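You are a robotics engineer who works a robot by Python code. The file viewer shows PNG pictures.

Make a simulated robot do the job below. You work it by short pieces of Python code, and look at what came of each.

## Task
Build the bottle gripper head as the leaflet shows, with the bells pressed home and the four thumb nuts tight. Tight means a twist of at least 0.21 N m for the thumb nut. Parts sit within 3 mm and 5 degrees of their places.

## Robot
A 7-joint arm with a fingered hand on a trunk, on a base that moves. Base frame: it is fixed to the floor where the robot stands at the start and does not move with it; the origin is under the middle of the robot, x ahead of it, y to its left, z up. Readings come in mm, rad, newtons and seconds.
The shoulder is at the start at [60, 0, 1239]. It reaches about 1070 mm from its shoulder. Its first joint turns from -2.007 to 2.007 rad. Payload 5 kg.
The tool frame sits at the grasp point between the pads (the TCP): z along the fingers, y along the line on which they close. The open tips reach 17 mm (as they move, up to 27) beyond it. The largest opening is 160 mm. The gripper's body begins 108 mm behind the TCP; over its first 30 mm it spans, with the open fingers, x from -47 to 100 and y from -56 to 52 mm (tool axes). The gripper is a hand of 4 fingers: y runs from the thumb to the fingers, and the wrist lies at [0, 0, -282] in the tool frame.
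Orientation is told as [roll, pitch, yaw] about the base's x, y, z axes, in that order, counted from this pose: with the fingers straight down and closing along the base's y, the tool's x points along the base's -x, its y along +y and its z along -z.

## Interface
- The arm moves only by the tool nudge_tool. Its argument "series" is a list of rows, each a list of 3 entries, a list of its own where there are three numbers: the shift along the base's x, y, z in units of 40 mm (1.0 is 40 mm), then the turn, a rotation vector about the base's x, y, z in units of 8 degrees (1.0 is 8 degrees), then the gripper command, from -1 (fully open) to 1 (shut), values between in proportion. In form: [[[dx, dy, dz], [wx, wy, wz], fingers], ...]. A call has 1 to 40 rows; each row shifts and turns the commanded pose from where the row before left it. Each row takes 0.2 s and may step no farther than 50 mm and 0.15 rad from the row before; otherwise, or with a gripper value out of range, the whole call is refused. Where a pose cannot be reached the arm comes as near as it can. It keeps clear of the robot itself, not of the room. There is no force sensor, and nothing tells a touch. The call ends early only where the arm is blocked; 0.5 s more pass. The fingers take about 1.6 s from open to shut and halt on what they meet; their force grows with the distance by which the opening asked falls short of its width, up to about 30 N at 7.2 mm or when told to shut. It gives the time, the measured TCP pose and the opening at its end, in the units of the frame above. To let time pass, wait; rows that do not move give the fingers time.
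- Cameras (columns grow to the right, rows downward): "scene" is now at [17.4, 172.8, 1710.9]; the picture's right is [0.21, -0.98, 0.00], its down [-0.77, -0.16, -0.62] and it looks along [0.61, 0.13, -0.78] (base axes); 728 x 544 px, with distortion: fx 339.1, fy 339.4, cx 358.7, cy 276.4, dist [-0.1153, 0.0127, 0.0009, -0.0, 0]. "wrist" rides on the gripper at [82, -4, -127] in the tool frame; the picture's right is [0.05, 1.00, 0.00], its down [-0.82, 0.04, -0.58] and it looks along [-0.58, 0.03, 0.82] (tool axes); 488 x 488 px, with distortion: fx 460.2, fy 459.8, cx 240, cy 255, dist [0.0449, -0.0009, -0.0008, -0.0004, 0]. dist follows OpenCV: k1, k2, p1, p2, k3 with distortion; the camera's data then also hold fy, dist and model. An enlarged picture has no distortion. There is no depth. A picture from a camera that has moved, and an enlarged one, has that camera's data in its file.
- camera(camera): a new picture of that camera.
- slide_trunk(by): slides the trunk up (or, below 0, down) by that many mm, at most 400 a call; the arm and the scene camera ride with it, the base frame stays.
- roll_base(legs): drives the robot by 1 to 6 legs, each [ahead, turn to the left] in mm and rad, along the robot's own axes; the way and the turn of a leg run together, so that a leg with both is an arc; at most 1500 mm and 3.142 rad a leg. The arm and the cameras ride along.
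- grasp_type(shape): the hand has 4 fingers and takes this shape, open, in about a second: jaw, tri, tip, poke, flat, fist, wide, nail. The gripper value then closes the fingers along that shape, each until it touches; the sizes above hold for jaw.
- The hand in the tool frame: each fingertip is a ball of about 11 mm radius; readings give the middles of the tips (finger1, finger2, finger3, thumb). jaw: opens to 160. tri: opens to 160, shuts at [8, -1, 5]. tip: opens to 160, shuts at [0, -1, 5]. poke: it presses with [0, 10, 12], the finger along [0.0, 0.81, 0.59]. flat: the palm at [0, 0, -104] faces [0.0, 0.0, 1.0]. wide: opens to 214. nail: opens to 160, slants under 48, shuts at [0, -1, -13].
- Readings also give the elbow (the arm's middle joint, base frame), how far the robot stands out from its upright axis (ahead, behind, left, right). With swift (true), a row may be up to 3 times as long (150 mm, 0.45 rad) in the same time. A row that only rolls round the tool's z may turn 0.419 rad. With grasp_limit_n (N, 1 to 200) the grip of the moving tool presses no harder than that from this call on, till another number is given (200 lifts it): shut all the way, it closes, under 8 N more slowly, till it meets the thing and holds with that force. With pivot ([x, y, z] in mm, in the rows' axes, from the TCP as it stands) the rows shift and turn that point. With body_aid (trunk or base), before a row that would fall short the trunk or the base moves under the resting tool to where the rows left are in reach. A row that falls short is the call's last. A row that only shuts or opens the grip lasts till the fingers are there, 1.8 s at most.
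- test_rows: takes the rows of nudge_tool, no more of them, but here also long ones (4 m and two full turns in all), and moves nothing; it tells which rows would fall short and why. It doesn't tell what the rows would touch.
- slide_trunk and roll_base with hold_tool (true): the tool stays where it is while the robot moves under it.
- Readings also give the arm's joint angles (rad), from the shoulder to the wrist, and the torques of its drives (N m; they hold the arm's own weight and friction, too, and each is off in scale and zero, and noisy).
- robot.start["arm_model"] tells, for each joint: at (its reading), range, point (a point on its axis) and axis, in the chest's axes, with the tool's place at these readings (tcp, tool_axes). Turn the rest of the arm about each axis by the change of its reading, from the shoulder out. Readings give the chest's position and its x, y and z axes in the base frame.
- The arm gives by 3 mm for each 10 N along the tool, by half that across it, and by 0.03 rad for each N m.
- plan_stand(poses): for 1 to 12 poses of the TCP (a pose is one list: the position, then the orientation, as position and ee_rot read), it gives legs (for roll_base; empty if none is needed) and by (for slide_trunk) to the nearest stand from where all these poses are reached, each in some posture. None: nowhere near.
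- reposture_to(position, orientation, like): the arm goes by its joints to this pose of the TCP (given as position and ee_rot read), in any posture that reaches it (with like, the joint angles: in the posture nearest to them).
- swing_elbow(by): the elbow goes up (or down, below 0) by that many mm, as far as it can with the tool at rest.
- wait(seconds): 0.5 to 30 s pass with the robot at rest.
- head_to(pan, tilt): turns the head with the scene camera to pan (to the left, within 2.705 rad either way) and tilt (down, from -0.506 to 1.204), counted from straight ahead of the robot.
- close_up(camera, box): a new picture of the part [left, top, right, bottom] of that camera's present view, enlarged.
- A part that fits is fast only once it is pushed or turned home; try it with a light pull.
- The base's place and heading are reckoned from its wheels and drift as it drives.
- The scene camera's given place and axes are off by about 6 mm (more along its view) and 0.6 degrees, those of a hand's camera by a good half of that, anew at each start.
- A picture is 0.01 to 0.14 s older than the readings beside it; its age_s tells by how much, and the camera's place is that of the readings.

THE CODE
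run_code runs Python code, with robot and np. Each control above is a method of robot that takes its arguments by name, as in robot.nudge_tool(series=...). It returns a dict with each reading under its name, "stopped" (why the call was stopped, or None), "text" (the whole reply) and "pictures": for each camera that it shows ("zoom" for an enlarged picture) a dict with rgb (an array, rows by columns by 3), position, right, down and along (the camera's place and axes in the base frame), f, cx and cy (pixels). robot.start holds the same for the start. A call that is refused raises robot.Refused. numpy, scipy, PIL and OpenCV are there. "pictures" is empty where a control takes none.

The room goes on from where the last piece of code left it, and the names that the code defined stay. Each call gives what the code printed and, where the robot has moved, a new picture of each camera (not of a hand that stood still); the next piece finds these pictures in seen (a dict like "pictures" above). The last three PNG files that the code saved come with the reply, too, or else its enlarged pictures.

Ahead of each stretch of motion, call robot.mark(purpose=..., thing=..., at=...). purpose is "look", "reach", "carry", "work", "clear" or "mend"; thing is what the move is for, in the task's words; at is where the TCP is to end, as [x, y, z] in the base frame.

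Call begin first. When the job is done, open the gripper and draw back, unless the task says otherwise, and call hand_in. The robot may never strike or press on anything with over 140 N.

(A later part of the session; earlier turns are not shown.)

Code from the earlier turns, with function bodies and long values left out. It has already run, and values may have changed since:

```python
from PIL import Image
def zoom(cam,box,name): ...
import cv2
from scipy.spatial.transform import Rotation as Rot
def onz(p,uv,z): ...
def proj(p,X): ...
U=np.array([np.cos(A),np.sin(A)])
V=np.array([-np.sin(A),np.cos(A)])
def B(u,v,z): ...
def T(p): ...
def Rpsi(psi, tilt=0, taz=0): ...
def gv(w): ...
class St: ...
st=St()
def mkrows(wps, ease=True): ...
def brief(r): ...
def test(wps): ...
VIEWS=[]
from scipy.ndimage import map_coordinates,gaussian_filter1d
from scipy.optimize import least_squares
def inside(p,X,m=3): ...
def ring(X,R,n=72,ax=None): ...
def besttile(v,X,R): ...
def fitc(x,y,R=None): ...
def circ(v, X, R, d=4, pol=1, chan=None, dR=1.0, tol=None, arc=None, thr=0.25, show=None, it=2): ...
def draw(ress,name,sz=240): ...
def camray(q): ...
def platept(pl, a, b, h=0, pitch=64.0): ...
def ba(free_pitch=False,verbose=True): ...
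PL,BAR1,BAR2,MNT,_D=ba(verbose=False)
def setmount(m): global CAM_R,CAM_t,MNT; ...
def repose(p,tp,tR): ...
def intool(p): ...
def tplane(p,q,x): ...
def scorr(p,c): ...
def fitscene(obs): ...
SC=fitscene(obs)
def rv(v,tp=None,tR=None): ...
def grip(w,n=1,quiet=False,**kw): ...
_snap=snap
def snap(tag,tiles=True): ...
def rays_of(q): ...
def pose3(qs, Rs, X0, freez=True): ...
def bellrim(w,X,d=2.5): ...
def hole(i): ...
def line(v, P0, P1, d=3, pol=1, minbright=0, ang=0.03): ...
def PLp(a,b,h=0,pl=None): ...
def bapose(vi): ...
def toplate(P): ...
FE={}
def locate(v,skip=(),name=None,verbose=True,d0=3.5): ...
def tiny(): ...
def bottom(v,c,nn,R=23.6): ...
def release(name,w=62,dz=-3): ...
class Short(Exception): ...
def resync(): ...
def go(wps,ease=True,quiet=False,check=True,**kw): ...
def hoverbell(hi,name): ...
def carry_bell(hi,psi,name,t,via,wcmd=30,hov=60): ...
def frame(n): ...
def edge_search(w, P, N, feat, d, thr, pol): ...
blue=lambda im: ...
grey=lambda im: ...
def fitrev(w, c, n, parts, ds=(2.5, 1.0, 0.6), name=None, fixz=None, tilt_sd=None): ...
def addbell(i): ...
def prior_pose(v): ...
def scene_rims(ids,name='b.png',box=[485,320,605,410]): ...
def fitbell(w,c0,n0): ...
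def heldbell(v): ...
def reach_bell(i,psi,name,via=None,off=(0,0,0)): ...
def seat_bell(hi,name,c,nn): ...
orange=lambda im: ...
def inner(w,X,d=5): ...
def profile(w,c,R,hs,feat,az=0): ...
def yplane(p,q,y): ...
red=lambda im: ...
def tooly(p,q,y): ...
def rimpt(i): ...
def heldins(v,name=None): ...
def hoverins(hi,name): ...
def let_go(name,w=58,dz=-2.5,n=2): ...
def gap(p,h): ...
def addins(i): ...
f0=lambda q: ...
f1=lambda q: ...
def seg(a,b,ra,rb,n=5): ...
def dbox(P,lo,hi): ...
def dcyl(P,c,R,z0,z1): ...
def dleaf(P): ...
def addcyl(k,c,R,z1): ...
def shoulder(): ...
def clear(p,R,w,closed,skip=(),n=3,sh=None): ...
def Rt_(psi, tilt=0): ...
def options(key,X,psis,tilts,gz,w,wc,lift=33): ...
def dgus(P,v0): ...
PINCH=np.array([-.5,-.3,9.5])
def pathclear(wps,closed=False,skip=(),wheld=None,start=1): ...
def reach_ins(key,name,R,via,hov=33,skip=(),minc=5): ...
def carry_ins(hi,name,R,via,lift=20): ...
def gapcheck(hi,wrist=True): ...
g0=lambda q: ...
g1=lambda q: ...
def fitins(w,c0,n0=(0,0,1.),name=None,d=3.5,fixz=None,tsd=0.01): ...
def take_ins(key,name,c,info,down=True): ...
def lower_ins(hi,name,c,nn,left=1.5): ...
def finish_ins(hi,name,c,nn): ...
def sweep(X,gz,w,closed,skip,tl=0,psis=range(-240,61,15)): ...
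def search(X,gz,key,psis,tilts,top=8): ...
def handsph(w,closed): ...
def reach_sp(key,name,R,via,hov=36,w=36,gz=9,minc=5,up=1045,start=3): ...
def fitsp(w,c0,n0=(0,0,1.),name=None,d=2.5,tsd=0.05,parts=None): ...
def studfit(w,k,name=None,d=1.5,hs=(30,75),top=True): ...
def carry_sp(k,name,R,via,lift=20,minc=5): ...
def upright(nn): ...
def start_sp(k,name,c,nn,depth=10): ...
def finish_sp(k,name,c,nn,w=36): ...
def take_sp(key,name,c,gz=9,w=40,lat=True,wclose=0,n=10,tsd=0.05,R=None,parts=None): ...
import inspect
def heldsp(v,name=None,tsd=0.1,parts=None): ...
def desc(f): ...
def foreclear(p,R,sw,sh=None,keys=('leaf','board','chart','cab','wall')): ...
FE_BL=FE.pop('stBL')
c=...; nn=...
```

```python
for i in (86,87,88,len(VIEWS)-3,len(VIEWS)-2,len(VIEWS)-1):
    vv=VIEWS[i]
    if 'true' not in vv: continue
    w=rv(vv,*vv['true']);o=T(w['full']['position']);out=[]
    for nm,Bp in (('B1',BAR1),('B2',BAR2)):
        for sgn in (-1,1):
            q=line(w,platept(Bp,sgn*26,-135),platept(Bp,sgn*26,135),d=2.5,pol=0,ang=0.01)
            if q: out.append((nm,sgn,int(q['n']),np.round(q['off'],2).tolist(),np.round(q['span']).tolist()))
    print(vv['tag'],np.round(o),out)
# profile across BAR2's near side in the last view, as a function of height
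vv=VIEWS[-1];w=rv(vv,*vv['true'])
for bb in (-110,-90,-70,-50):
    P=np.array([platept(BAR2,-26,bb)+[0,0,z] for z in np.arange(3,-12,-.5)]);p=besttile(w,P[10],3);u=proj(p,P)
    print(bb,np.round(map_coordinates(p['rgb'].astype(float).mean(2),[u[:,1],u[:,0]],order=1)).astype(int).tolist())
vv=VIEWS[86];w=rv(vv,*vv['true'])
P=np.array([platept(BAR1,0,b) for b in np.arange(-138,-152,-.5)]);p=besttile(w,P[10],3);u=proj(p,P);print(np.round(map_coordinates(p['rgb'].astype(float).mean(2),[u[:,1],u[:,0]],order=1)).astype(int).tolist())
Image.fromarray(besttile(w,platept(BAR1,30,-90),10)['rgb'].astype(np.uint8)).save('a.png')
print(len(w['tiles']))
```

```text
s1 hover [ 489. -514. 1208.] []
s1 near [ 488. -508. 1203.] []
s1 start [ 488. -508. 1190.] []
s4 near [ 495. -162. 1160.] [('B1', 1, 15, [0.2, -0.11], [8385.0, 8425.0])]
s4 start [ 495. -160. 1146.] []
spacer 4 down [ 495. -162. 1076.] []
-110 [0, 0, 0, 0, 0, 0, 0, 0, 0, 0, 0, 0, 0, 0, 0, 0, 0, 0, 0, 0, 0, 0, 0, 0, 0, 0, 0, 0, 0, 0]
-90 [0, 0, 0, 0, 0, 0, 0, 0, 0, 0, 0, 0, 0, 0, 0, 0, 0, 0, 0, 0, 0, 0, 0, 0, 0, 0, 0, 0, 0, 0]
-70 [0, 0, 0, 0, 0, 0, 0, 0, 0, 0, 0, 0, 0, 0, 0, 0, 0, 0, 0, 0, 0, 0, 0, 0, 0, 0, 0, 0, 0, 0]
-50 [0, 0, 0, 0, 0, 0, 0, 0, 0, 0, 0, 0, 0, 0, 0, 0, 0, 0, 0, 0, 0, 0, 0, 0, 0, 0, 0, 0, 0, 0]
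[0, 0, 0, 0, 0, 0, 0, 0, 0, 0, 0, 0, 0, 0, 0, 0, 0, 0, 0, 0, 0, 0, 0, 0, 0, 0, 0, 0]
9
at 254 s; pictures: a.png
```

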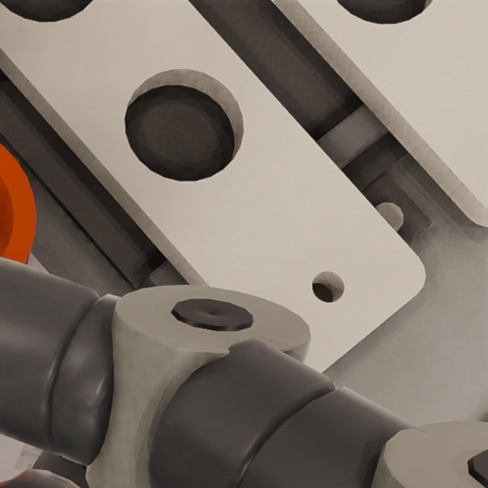

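```python
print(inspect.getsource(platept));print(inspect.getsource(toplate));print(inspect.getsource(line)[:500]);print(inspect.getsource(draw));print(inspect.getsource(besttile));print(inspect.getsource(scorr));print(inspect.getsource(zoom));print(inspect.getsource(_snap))
print(T(platept(BAR1,26,135)),T(platept(BAR1,0,128)))
tiny()
```

```text
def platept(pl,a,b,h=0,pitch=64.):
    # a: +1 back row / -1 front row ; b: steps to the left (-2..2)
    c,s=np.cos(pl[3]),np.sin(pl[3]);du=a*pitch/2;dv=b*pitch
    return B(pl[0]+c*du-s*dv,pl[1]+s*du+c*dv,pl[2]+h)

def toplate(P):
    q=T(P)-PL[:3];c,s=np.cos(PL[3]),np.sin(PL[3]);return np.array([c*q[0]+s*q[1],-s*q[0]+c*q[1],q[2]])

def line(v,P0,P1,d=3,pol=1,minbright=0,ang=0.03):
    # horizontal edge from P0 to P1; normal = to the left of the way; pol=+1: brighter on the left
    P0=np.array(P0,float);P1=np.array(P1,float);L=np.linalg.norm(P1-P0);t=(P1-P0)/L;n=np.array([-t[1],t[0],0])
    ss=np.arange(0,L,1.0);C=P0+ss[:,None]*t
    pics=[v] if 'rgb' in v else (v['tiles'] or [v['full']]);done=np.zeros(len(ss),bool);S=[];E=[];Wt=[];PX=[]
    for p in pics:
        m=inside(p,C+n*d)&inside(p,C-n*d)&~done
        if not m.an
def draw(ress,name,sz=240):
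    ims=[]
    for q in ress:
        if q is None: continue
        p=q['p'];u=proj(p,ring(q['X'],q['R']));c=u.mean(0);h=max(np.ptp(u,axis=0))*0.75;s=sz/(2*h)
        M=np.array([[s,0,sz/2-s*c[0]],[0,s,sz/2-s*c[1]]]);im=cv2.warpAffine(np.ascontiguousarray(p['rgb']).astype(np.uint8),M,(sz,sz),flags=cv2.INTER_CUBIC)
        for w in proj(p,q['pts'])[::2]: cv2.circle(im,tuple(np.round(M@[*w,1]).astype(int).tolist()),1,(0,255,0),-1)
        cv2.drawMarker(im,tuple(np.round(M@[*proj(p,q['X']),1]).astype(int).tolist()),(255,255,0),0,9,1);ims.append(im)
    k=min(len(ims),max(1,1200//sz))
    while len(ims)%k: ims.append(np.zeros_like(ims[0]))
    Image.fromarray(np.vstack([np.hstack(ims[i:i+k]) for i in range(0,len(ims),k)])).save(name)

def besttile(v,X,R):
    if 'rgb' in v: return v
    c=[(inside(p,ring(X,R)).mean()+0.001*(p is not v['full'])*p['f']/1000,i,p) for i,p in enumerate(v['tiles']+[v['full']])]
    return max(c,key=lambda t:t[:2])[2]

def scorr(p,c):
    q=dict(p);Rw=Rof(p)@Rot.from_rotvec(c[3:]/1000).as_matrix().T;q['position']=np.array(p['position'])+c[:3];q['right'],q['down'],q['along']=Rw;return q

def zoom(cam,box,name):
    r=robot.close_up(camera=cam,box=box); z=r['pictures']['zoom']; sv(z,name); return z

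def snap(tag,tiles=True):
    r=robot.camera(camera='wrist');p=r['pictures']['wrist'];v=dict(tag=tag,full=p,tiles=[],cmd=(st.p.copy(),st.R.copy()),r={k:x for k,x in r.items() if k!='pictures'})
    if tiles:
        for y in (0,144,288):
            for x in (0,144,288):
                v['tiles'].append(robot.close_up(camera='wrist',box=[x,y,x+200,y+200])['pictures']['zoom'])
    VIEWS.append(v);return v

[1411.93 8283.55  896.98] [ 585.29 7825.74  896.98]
at 254 s; pictures: t.png
```

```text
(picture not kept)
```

```python
def bp(P,a,b,h=0): return platept(P,a/32.,b/64.,h)
for i in (86,87,88,len(VIEWS)-3,len(VIEWS)-2,len(VIEWS)-1):
    vv=VIEWS[i]
    if 'true' not in vv: continue
    w=rv(vv,*vv['true']);o=T(w['full']['position']);out=[]
    for nm,Bp in (('B1',BAR1),('B2',BAR2)):
        for sgn in (-1,1):
            q=line(w,bp(Bp,sgn*26,-135),bp(Bp,sgn*26,135),d=2.5,pol=0,ang=0.01)
            if q: out.append((nm,sgn,int(q['n']),np.round(-q['off']+sgn*26,2).tolist(),np.round(np.array(q['span'])-135).tolist()))
    print(vv['tag'],np.round(o),out)
def prof(w,P):
    p=besttile(w,P[len(P)//2],3);u=proj(p,P);return np.round(map_coordinates(p['rgb'].astype(float).mean(2),[u[:,1],u[:,0]],order=1)).astype(int).tolist()
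vv=VIEWS[-1];w=rv(vv,*vv['true'])
for bb in (-110,-70,-50): print(bb,prof(w,np.array([bp(BAR2,-26,bb,z) for z in np.arange(3,-12,-.5)])))
vv=VIEWS[86];w=rv(vv,*vv['true'])
for bb in (-70,-50): print(bb,prof(w,np.array([bp(BAR2,-26,bb,z) for z in np.arange(3,-12,-.5)])))
print(prof(w,np.array([bp(BAR1,0,b) for b in np.arange(-138,-152,-.5)])))
# top-down views of the rack
def ortho(w,u0,u1,v0,v1,z,S=3):
    uu,vv_=np.meshgrid(np.arange(u1,u0,-1/S),np.arange(v1,v0,-1/S),indexing='ij');P=np.c_[uu.reshape(-1,1)*U[:2]+vv_.reshape(-1,1)*V[:2],np.full(uu.size,z)]
    pics=[w] if 'rgb' in w else [w['full']]+w['tiles'];out=np.zeros((uu.size,3))
    for p in pics:
        m=inside(p,P)
        if m.any():
            q=proj(p,P[m]);out[m]=np.stack([map_coordinates(p['rgb'][...,c_].astype(float),[q[:,1],q[:,0]],order=1) for c_ in range(3)],1)
    return out.reshape(*uu.shape,3).astype(np.uint8)
print([(i,v_['tag'],np.round(T(v_['cmd'][0])).tolist()) for i,v_ in enumerate(VIEWS) if T(v_['cmd'][0])[0]>620])
Image.fromarray(ortho(w,630,820,-530,-200,897)).save('a.png')
```

```text
s1 hover [ 489. -514. 1208.] [('B1', -1, 114, [-27.02, -27.29], [-133.0, 3.0]), ('B1', 1, 98, [27.22, 27.03], [-135.0, -38.0]), ('B2', -1, 76, [-26.87, -27.05], [-135.0, -60.0])]
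s1 near [ 488. -508. 1203.] [('B1', -1, 110, [-27.19, -27.14], [-124.0, -3.0]), ('B1', 1, 95, [27.12, 27.12], [-135.0, -41.0]), ('B2', -1, 74, [-26.94, -27.0], [-135.0, -62.0])]
s1 start [ 488. -508. 1190.] [('B1', -1, 108, [-27.14, -27.14], [-134.0, -13.0]), ('B1', 1, 84, [27.12, 27.14], [-135.0, -52.0]), ('B2', -1, 64, [-26.94, -26.95], [-135.0, -72.0])]
s4 near [ 495. -162. 1160.] [('B1', -1, 26, [-27.83, -27.25], [-135.0, 135.0]), ('B1', 1, 143, [27.26, 26.92], [-135.0, 134.0]), ('B2', -1, 165, [-26.95, -27.35], [-135.0, 79.0]), ('B2', 1, 110, [27.24, 26.81], [-135.0, 88.0])]
s4 start [ 495. -160. 1146.] [('B1', -1, 26, [-24.06, -24.22], [-129.0, 133.0]), ('B1', 1, 147, [27.53, 27.07], [-135.0, 111.0]), ('B2', -1, 141, [-26.63, -27.4], [-135.0, 134.0]), ('B2', 1, 102, [27.73, 26.3], [-135.0, 135.0])]
spacer 4 down [ 495. -162. 1076.] [('B1', -1, 86, [-26.99, -27.15], [-128.0, 134.0]), ('B1', 1, 163, [27.15, 27.1], [-135.0, 90.0]), ('B2', -1, 171, [-27.08, -27.18], [-135.0, 134.0]), ('B2', 1, 147, [27.16, 26.84], [-135.0, 96.0])]
-110 [175, 175, 174, 175, 174, 175, 176, 173, 149, 140, 142, 142, 141, 142, 141, 139, 135, 133, 132, 130, 126, 125, 129, 119, 81, 56, 58, 56, 59, 63]
-70 [180, 179, 180, 179, 178, 179, 179, 176, 149, 138, 135, 134, 132, 127, 125, 126, 127, 124, 119, 119, 123, 126, 133, 137, 74, 28, 26, 26, 31, 34]
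-50 [177, 178, 177, 178, 178, 177, 178, 174, 144, 129, 134, 131, 130, 131, 129, 128, 126, 126, 127, 127, 124, 123, 125, 119, 73, 35, 36, 37, 40, 41]
-70 [189, 190, 190, 190, 191, 189, 190, 192, 186, 155, 147, 146, 144, 141, 139, 136, 131, 126, 126, 126, 128, 128, 129, 136, 127, 65, 40, 40, 40, 41]
-50 [0, 0, 0, 0, 0, 0, 0, 0, 0, 0, 0, 0, 0, 0, 0, 0, 0, 0, 0, 0, 130, 130, 130, 130, 125, 65, 33, 34, 36, 37]
[186, 186, 186, 186, 187, 186, 187, 187, 186, 186, 188, 186, 187, 186, 186, 188, 148, 103, 109, 110, 112, 114, 115, 121, 125, 129, 130, 132]
[(3, 'bell1', [633.0, -101.0, 985.0]), (4, 'bell1 open', [633.0, -102.0, 931.0]), (5, 'bell1 held', [633.0, -102.0, 931.0]), (21, 'bell 4 open', [632.0, -32.0, 931.0]), (33, 'i1 look', [809.0, 19.0, 1040.0]), (34, 'i1 open', [808.0, 20.0, 918.0]), (35, 'i1 hover', [740.0, 47.0, 955.0]), (36, 'i1 open', [740.0, 46.0, 922.0]), (37, 'i1 held', [740.0, 46.0, 922.0]), (41, 'insert 2 above', [785.0, 104.0, 955.0]), (42, 'insert 2 open', [786.0, 103.0, 922.0]), (43, 'insert 2 held', [786.0, 103.0, 922.0]), (46, 'insert 3 above', [772.0, 225.0, 955.0]), (47, 'insert 3 open', [772.0, 222.0, 920.0]), (48, 'insert 3 held', [772.0, 222.0, 920.0]), (52, 'insert 4 above', [847.0, -434.0, 955.0]), (53, 'insert 4 open', [847.0, -436.0, 923.0]), (54, 'insert 4 held', [847.0, -436.0, 923.0]), (58, 'insert 5 above', [950.0, -410.0, 955.0]), (59, 'insert 5 open', [950.0, -412.0, 921.0]), (60, 'insert 5 open', [950.0, -412.0, 921.0]), (61, 'insert 5 held', [951.0, -413.0, 922.0]), (65, 'insert 6 above', [891.0, -684.0, 955.0]), (66, 'insert 6 open', [890.0, -687.0, 922.0]), (67, 'insert 6 held', [890.0, -687.0, 922.0]), (83, 's1 look', [906.0, 115.0, 1003.0]), (84, 'spacer 3 open', [951.0, 166.0, 925.0]), (85, 's1 held', [951.0, 166.0, 925.0]), (90, 's4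 look', [768.0, 235.0, 1003.0]), (91, 's4 above', [785.0, 376.0, 959.0]), (92, 'spacer 4 open', [788.0, 375.0, 928.0]), (93, 'spacer 4 held', [788.0, 375.0, 928.0])]
at 254 s; pictures: a.png
```

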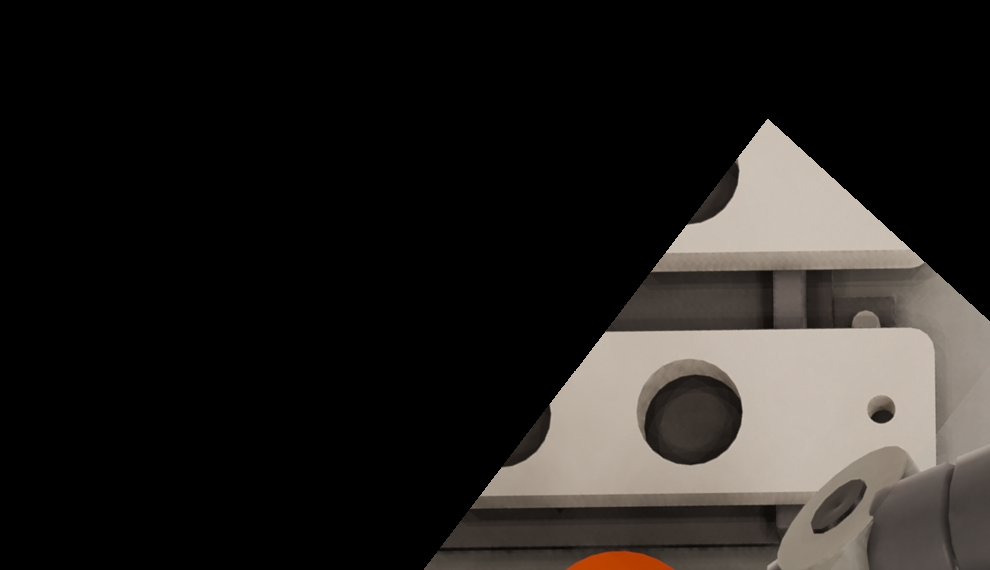

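```python
ims=[]
for i in (86,len(VIEWS)-3,52):
    vv=VIEWS[i];w=rv(vv,*vv['true']) if 'true' in vv else rv(vv)
    ims.append(np.clip(ortho(w,610,830,-530,-200,880,S=2).astype(float)**.7*5.2,0,255).astype(np.uint8))
sc=robot.close_up(camera='scene',box=[480,290,600,370])['pictures']['zoom']
ims.append(np.clip(ortho(scorr(sc,SC),610,830,-530,-200,880,S=2).astype(float)**.7*5.2,0,255).astype(np.uint8))
Image.fromarray(np.vstack([np.hstack(ims[:2]),np.hstack(ims[2:])])).save('a.png')
vv=VIEWS[86];w=rv(vv,*vv['true']);p=besttile(w,bp(BAR1,40,-100,-10),25)
Image.fromarray(np.clip(p['rgb'].astype(float)**.6*9,0,255).astype(np.uint8)).resize((976,976),Image.BICUBIC).save('b.png')
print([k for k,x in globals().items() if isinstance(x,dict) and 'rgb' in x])
```

```text
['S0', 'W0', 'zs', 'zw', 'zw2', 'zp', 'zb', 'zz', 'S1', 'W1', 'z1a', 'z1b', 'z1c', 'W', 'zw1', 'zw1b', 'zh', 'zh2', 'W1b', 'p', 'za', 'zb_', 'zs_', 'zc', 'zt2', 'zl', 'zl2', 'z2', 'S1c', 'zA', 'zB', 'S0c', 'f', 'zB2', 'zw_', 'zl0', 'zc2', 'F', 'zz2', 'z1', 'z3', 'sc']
at 254 s; pictures: a.png, b.png
```

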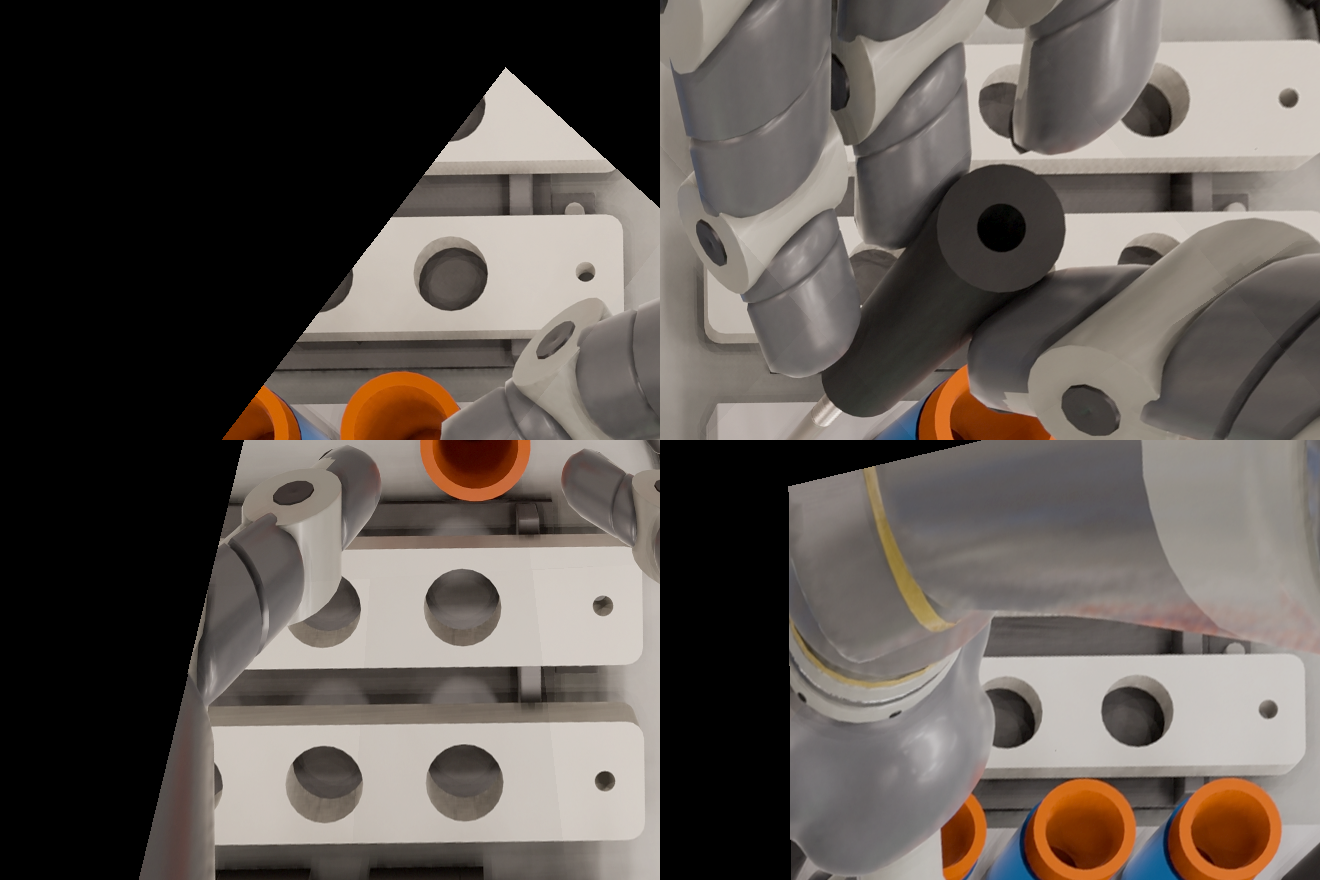

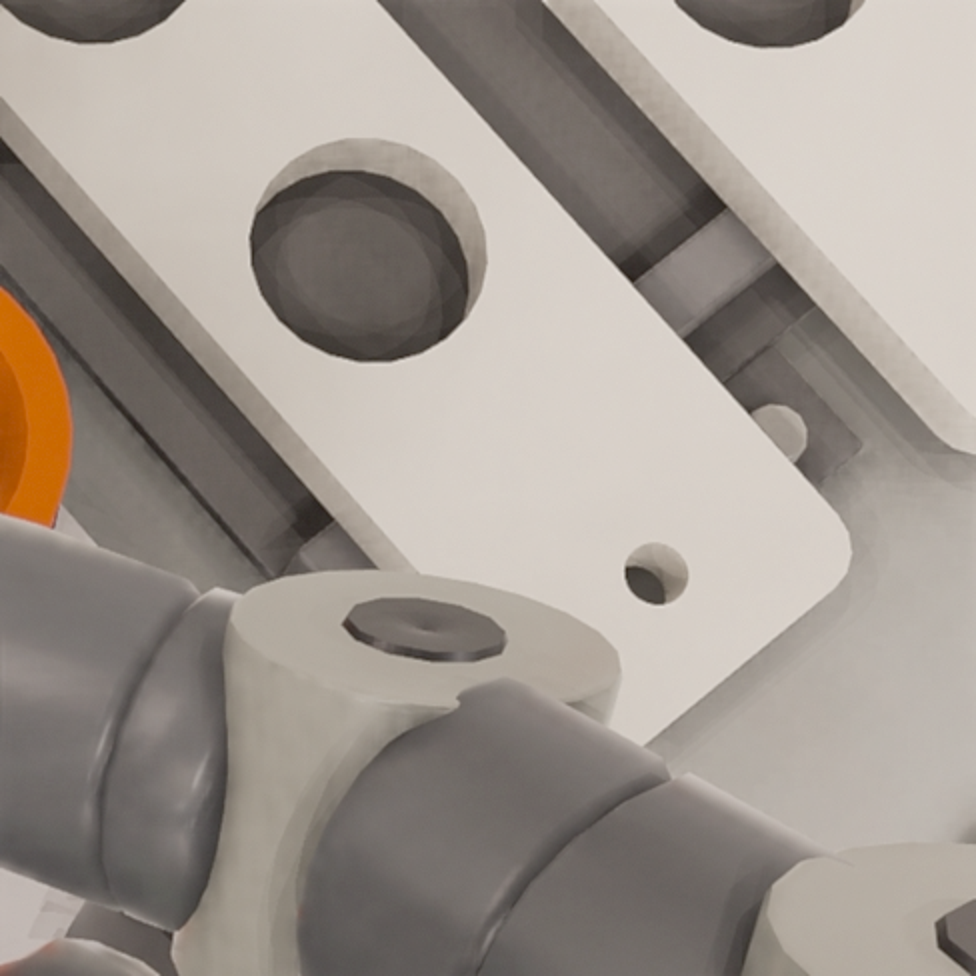

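```python
ims=[]
for i in (86,88,len(VIEWS)-4,len(VIEWS)-3,len(VIEWS)-1,52):
    vv=VIEWS[i];w=rv(vv,*vv['true']) if 'true' in vv else rv(vv);print(vv['tag'],np.round(T(w['full']['position'])))
    ims.append(np.clip(ortho(w,700,750,-505,-445,880,S=7).astype(float)**.7*7.5,0,255).astype(np.uint8))
Image.fromarray(np.vstack([np.hstack(ims[:3]),np.hstack(ims[3:])])).save('a.png');print(ims[0].shape)
```

```text
s1 hover [ 489. -514. 1208.]
s1 start [ 488. -508. 1190.]
s4 hover [ 494. -159. 1163.]
s4 near [ 495. -162. 1160.]
spacer 4 down [ 495. -162. 1076.]
insert 4 above [ 930. -430. 1082.]
(350, 420, 3)
at 254 s; pictures: a.png
```

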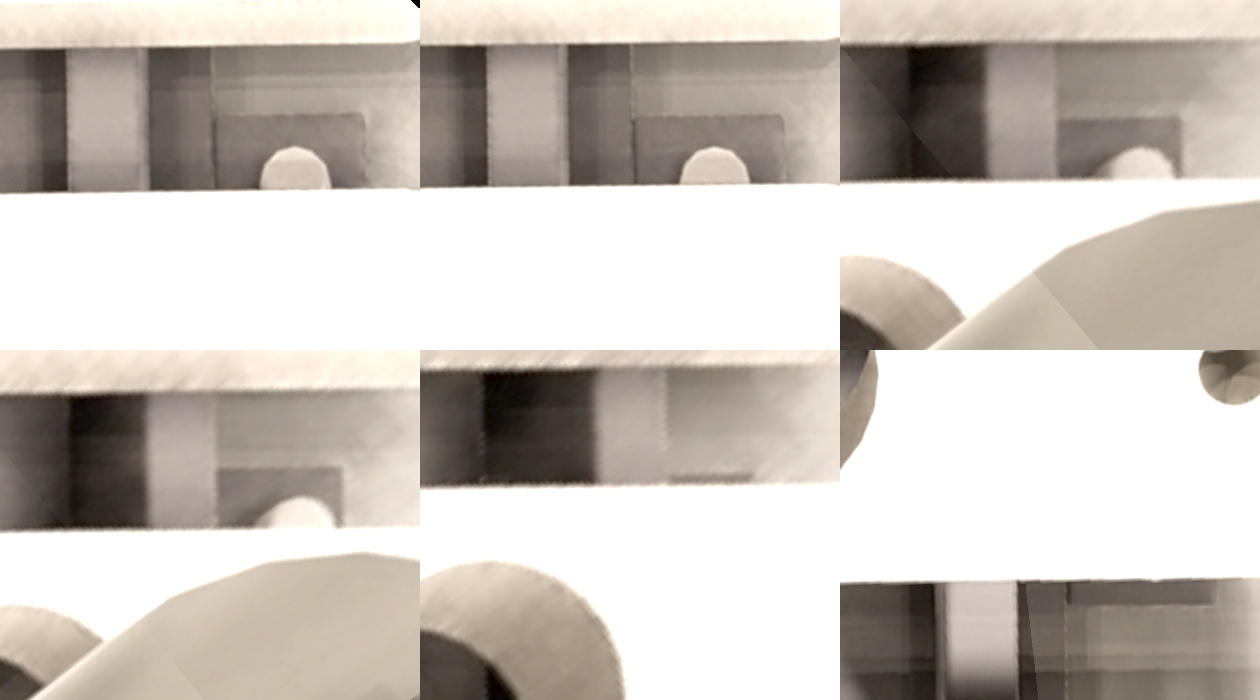

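```python
def Rbar(yaw,roll=-5): return Rot.from_rotvec(np.r_[V[:2],0]*np.radians(roll)).as_matrix()@Rt_(-90+np.degrees(yaw),0)
BARPTS=[]
def _mk():
    out=[]
    for b,R_ in ((-128,4.6),(-64,17.57),(0,17.57),(64,17.57),(128,4.6)):
        a=np.radians(np.arange(0,360,4 if R_>10 else 12));N=np.c_[np.cos(a),np.sin(a),0*a];out.append(('c',b,R_,np.array([0,b,0])+R_*N,N))
    for s in (-1,1):
        bb=np.arange(-136,137,2.);out.append(('a',s,27.1,np.c_[0*bb+s*27.1,bb,0*bb],np.tile([-s,0,0.],(len(bb),1))))
        aa=np.arange(-18,19,1.5);out.append(('b',s,146.1,np.c_[aa,0*aa+s*146.1,0*aa],np.tile([0,-s,0.],(len(aa),1))))
    return out
BARF=_mk()   # normals point onto the top face
UV3=np.array([np.r_[U[:2],0],np.r_[V[:2],0],[0,0,1.]]).T
def barpose(P): return B(*P[:3]),UV3@Rot.from_rotvec([0,0,P[3]]).as_matrix()
def fitbar(ws,c,Rb,ds=(2.5,1.2,.7),name=None,sdp=3.,sdr=.06,minb=120):
    ws=ws if isinstance(ws,list) else [ws];c0,Rb0=c.copy(),Rb.copy();x=np.zeros(6)
    pose=lambda x:(c0+x[:3],Rb0@Rot.from_rotvec(x[3:]).as_matrix())
    for d in ds:
        c,Rb=pose(x);M=[]
        for w in ws:
            full=w if 'rgb' in w else w['full'];o=np.array(full['position'])
            for kind,s,R_,P,N in BARF:
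                Pw=c+P@Rb.T;Nw=N@Rb.T;i,D=edge_search(w,Pw,Nw,lambda im:im.min(2),min(d,R_*.6),1.0,1)
                if len(i)==0: continue
                Q=o+D*((c-o)@Rb[:,2]/(D@Rb[:,2]))[:,None]+Nw[i]*1.2;ok=inside(full,Q)
                if not ok.any(): continue
                u=np.atleast_2d(proj(full,Q[ok]));br=map_coordinates(full['rgb'].astype(float).min(2),[u[:,1],u[:,0]],order=1);k=np.nonzero(ok)[0][br>minb]
                if len(k)>=5: M.append((kind,s,R_,D[k],o,full))
        def res(x):
            c,Rb=pose(x);out=[]
            for kind,s,R_,D,o,_ in M:
                Q=(o+D*((c-o)@Rb[:,2]/(D@Rb[:,2]))[:,None]-c)@Rb
                out.append(np.hypot(Q[:,0],Q[:,1]-s)-R_ if kind=='c' else s*Q[:,0 if kind=='a' else 1]-R_)
            return out
        Ff=lambda x:np.concatenate(res(x)+[x[:3]/sdp*.15,x[3:]/sdr*.15])
        for fs in ((0.6,0.15) if d>1.5 else (0.12,)): so=least_squares(Ff,x,loss='cauchy',f_scale=fs,x_scale=[1,1,1,.01,.01,.01]);x=so.x
    rs=res(x);c,Rb=pose(x);info={(m[0],m[1]):(int((np.abs(e)<.25).sum()),len(e),round(float(np.median(e)),2)) for m,e in zip(M,rs)}
    if name:
        full=M[0][5];im=np.ascontiguousarray(cv2.resize(full['rgb'].astype(np.uint8),None,fx=2,fy=2,interpolation=cv2.INTER_CUBIC))
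        for m,e in zip(M,rs):
            if m[5] is full:
                for q,ee in zip(np.atleast_2d(proj(full,m[4]+m[3]*100)),e): cv2.circle(im,(int(q[0]*2+1),int(q[1]*2+1)),2,(0,255,0) if abs(ee)<.25 else (255,0,0),-1)
        Image.fromarray(im).save(name)
    return c,Rb,info
def bardesc(c,Rb): return np.round(T(c),2).tolist(),np.round(np.degrees(Rot.from_matrix(UV3.T@Rb).as_rotvec()),2).tolist()
vv=VIEWS[-1];w=rv(vv,*vv['true']);c,Rb,info=fitbar(w,*barpose(BAR2),name='a.png');print(bardesc(c,Rb),info)
p0=st.p.copy();R=Rbar(BAR2[3]);tg=bp(BAR2,23.3,0,-3)-R@PINCH
wps=[dict(p=p0+[0,0,20],v=16),dict(p=p0+[0,0,72],b=25),dict(p=B(760,-350,1010),R=R,w=19,b=40),dict(p=tg+[0,0,27],v=26)]
pathclear(wps,start=2);test(wps+[dict(p=tg)]);print(T(tg))
```

```text
([762.15, -364.76, 896.96], [0.01, 0.03, 0.74]) {('c', -128): (30, 30, -0.02), ('c', -64): (90, 90, -0.0), ('c', 0): (51, 54, -0.01), ('a', -1): (76, 78, 0.01), ('b', -1): (25, 25, -0.01), ('a', 1): (69, 70, -0.01)}
clearance [(6.6, ('f2', 'spBL'), 2), (9.4, ('thumb', 'spBL'), 2), (11.8, ('f2', 'studBL'), 2), (12.6, ('thumb', 'bars'), 12), (13.3, ('f1', 'spBL'), 2)] of 12
13 rows
every row is in reach
fingertips at the last pose, as now bent (base frame): [[874.0, 74.0, 899.0], [889.0, 48.0, 898.0], [902.0, 21.0, 899.0], [837.0, 21.0, 896.0]]
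[ 784.98 -363.93  903.47]
at 254 s; pictures: scene, wrist, a.png
```

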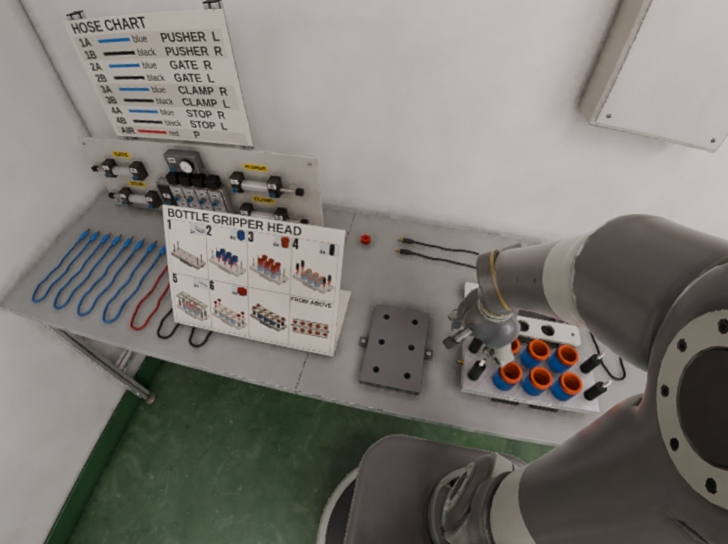

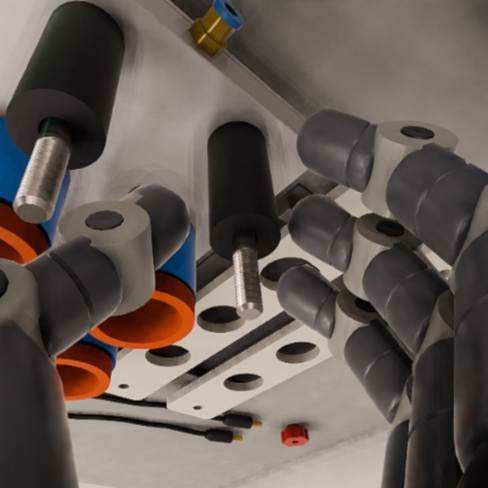

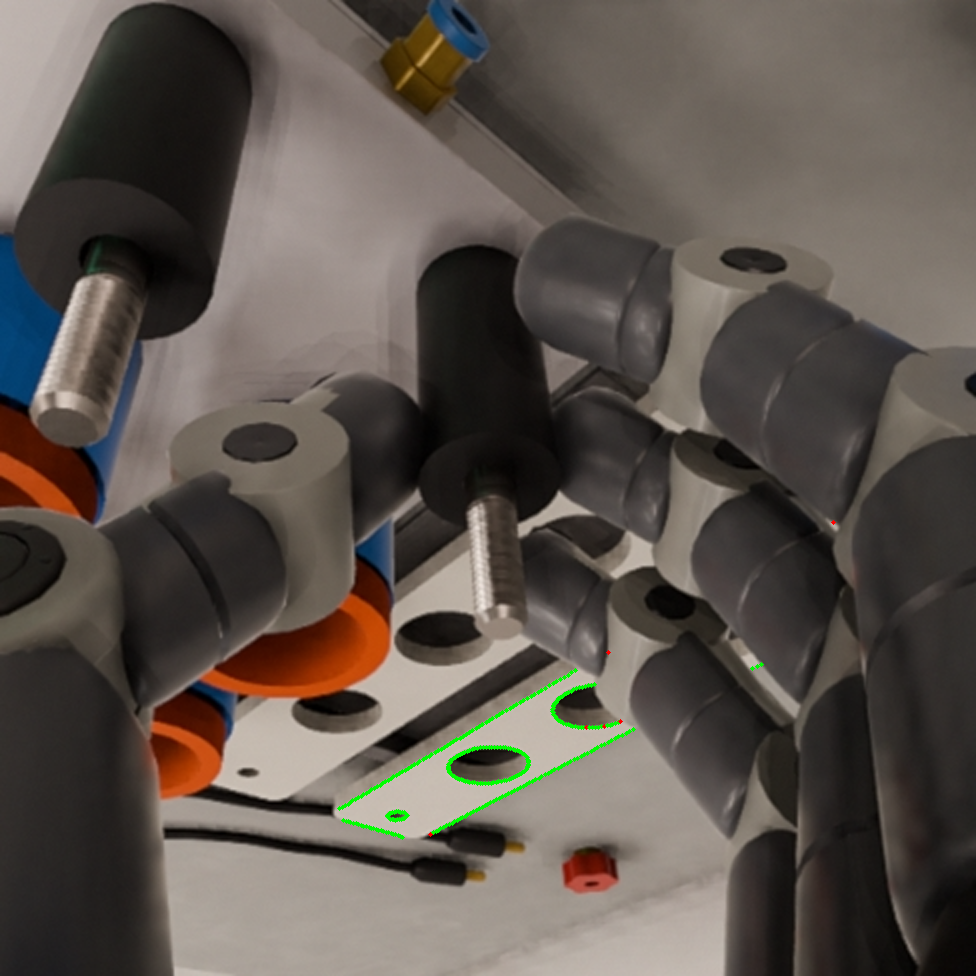

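```python
robot.mark(purpose='reach',thing='bar 1',at=tg.tolist())
r=go(wps);v=snap('bar1 above');c,Rb,info=fitbar(rv(v),*barpose(BAR2),ds=(4,2,1,.7),name='a.png');print(bardesc(c,Rb),info)
print('pinch in bar frame',Rb.T@(st.p+st.R@PINCH-c),r['fingertips'])
```

```text
t 257.2 stop None uvz [ 784.2  -361.31  928.5 ] cmd [ 784.98 -363.93  930.47] rot [0.086, 0.0, -1.085] w 20.7 
  q [0.489, 0.539, 0.284, 1.81, -0.41, 0.857, -0.337] tq [-0.84, -26.56, 2.56, -9.17, -0.01, -0.19, -0.08] chest z 1136.8
([763.76, -368.72, 898.0], [-0.16, -0.19, 0.57]) {('c', -128): (30, 30, 0.08), ('c', -64): (74, 75, 0.07), ('c', 0): (37, 40, 0.12), ('c', 64): (44, 50, 0.02), ('a', -1): (71, 72, -0.02), ('b', -1): (25, 25, -0.0), ('a', 1): (94, 94, -0.01)}
pinch in bar frame [21.88  4.01 22.92] [[30.0, 19.5, 6.0], [0.5, 20.0, 6.5], [-29.2, 21.5, 6.0], [-0.6, -23.3, 3.6]]
at 257 s; pictures: scene, wrist, a.png
```

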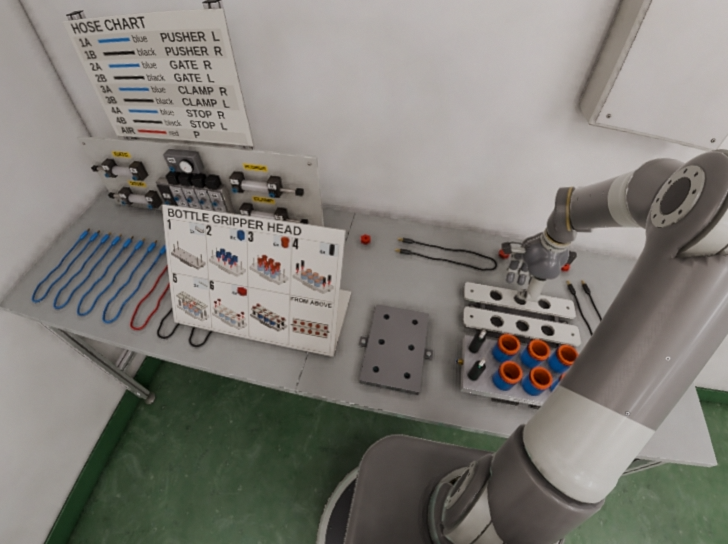

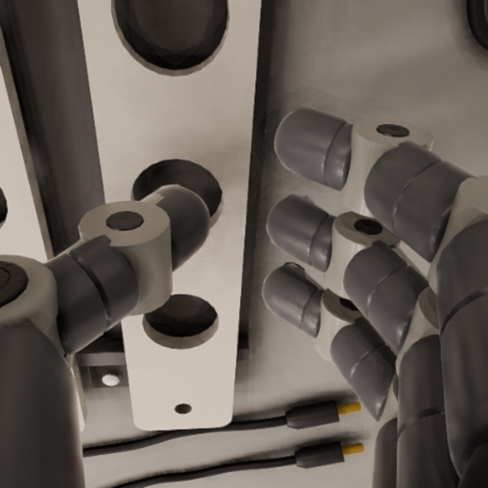

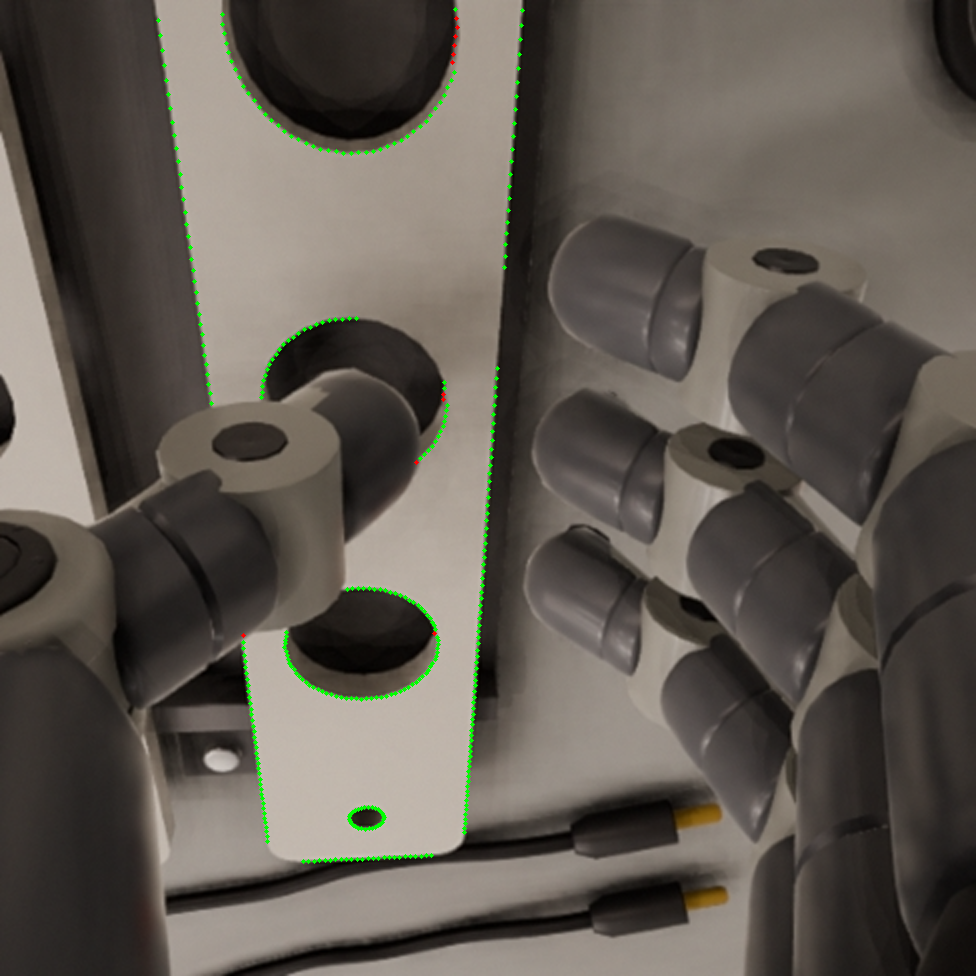

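```python
w=rv(v);F=w['full'];zc_=(st.p+st.R@PINCH)[2]
for nm,px in (('thumb inner',(209.5,217)),('f2 inner',(266.5,226)),('f1 inner',(274.5,143)),('f3 inner',(262,286))):
    print(nm,Rb.T@(onz(F,px,zc_)-c))
zz=zoom('scene',[495,255,555,310],'b.png')
```

```text
thumb inner [11.66  6.82 22.96]
f2 inner [31.63  3.21 22.88]
f1 inner [31.47 33.53 22.97]
f3 inner [ 32.25 -23.9   22.8 ]
at 257 s; pictures: b.png
```

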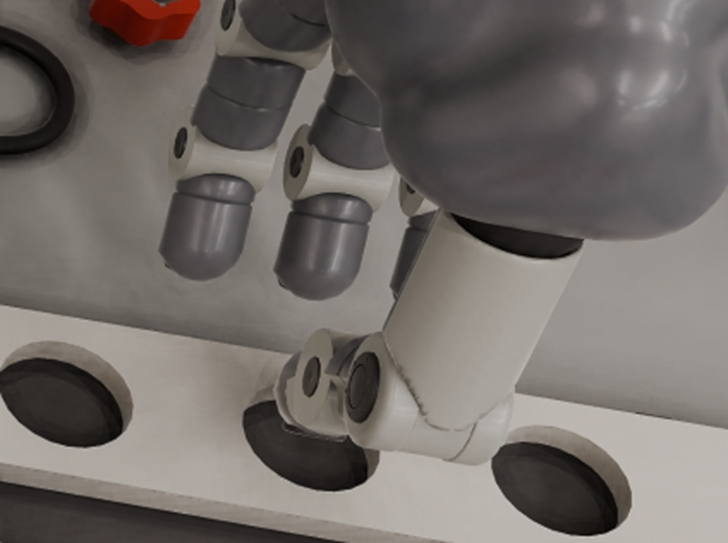

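```python
cur=Rb.T@(st.p+st.R@PINCH-c);p0=st.p.copy();sh_=Rb@np.array([23.6-cur[0],-0.3-cur[1],0])
r=go([dict(p=p0+sh_+[0,0,-7],v=8),dict(p=p0+sh_+[0,0,-(cur[2]-4.5)],v=6)],ease=False)
v=snap('bar1 half');c,Rb,info=fitbar(rv(v),c,Rb,name='a.png');print(bardesc(c,Rb),info)
print('pinch in bar frame',Rb.T@(st.p+st.R@PINCH-c),r['fingertips'])
zz=zoom('scene',[495,265,555,320],'b.png')
```

```text
t 258.2 stop None uvz [ 785.6  -365.39  911.7 ] cmd [ 786.75 -368.22  912.07] rot [0.085, -0.001, -1.084] w 20.7 
  q [0.487, 0.572, 0.274, 1.806, -0.408, 0.82, -0.328] tq [-0.64, -27.45, 3.27, -9.17, 0.08, -0.22, -0.08] chest z 1136.8
([763.4, -368.19, 896.92], [-0.14, -0.11, 0.51]) {('c', -128): (30, 30, 0.08), ('c', -64): (89, 90, 0.06), ('c', 0): (9, 12, 0.16), ('c', 64): (42, 46, 0.02), ('a', -1): (71, 72, -0.02), ('b', -1): (25, 25, -0.01), ('a', 1): (93, 93, -0.0)}
pinch in bar frame [23.89 -0.76  5.61] [[30.0, 19.5, 6.0], [0.5, 20.0, 6.5], [-29.2, 21.5, 6.0], [-0.6, -23.3, 3.6]]
at 258 s; pictures: scene, wrist, a.png, b.png
```

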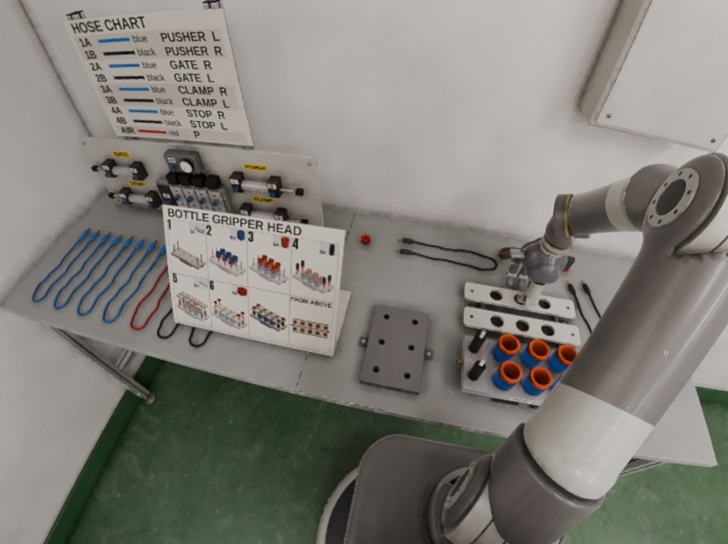

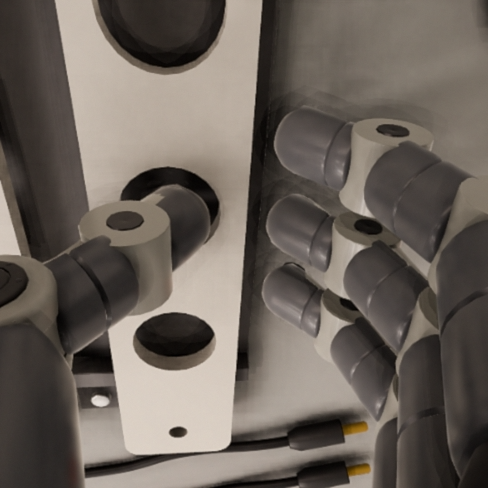

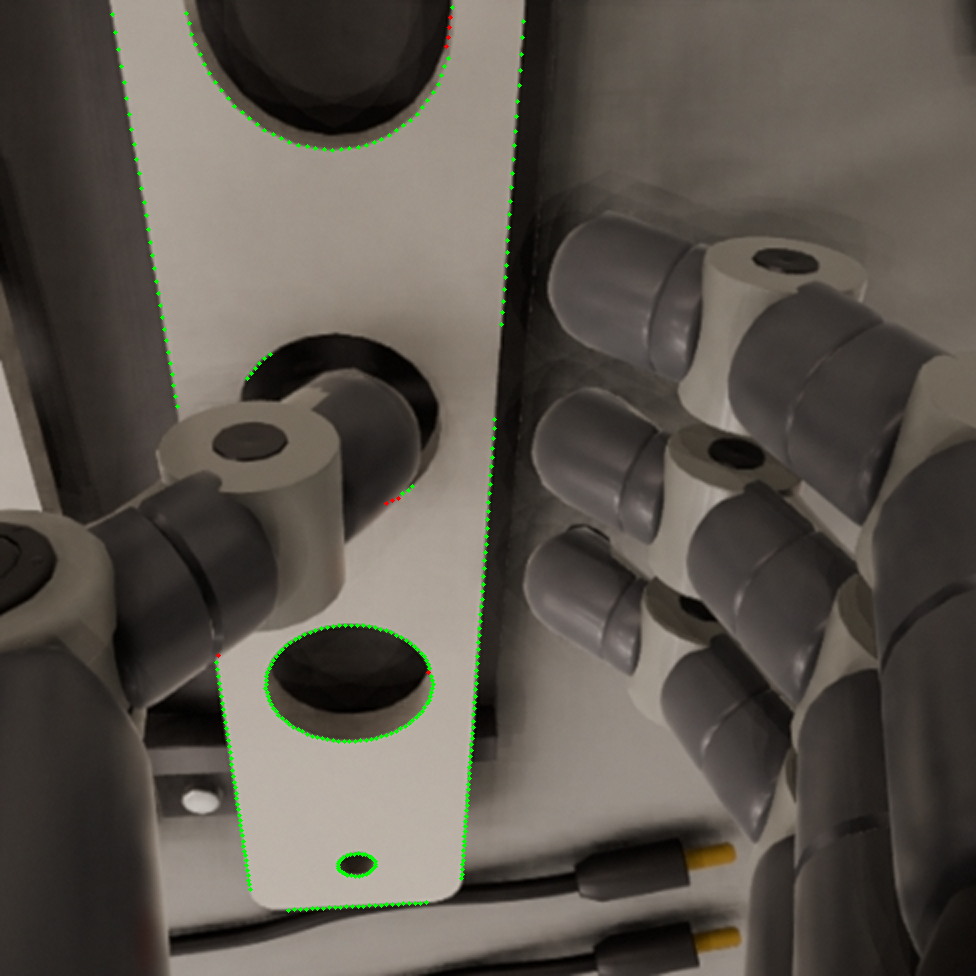

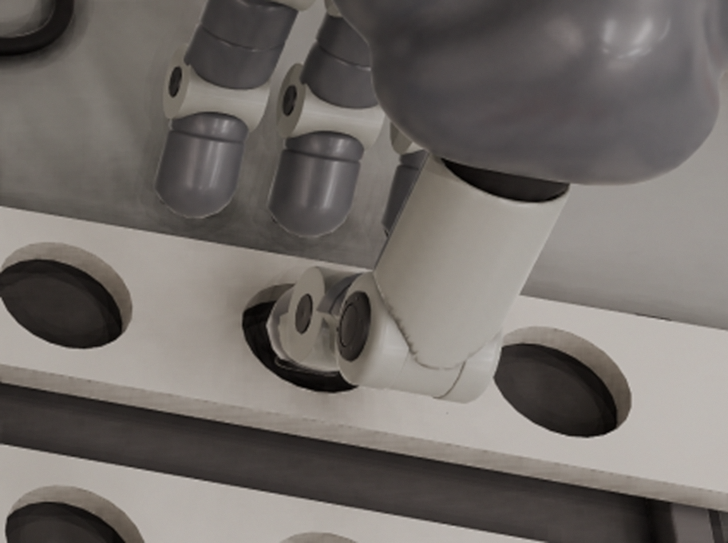

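```python
cur=Rb.T@(st.p+st.R@PINCH-c);p0=st.p.copy();sh_=Rb@np.array([23.6-cur[0],0.2-cur[1],-3.2-cur[2]])
r=go([dict(p=p0+sh_,v=3.2)],ease=False)
v=snap('bar1 open');c,Rb,info=fitbar(rv(v),c,Rb,name='a.png');print(bardesc(c,Rb),info)
print('pinch in bar frame',Rb.T@(st.p+st.R@PINCH-c),r['fingertips'])
zz=zoom('scene',[495,265,555,320],'b.png')
```

```text
t 259.1 stop None uvz [ 785.67 -367.22  902.5 ] cmd [ 786.46 -367.28  903.25] rot [0.085, 0.001, -1.087] w 20.7 
  q [0.483, 0.586, 0.271, 1.808, -0.41, 0.803, -0.318] tq [-0.82, -24.89, 2.86, -8.72, 0.04, -0.21, -0.13] chest z 1136.8
([763.19, -367.63, 896.0], [-0.12, -0.04, 0.57]) {('c', -128): (30, 30, 0.08), ('c', -64): (90, 90, 0.07), ('c', 0): (31, 34, 0.09), ('c', 64): (41, 48, 0.01), ('a', -1): (75, 75, -0.02), ('b', -1): (25, 25, -0.01), ('a', 1): (102, 102, -0.01)}
pinch in bar frame [23.8  -0.39 -2.25] [[30.0, 19.5, 6.0], [0.5, 20.0, 6.5], [-29.2, 21.5, 6.0], [-0.2, -21.6, 3.9]]
at 259 s; pictures: scene, wrist, a.png, b.png
```

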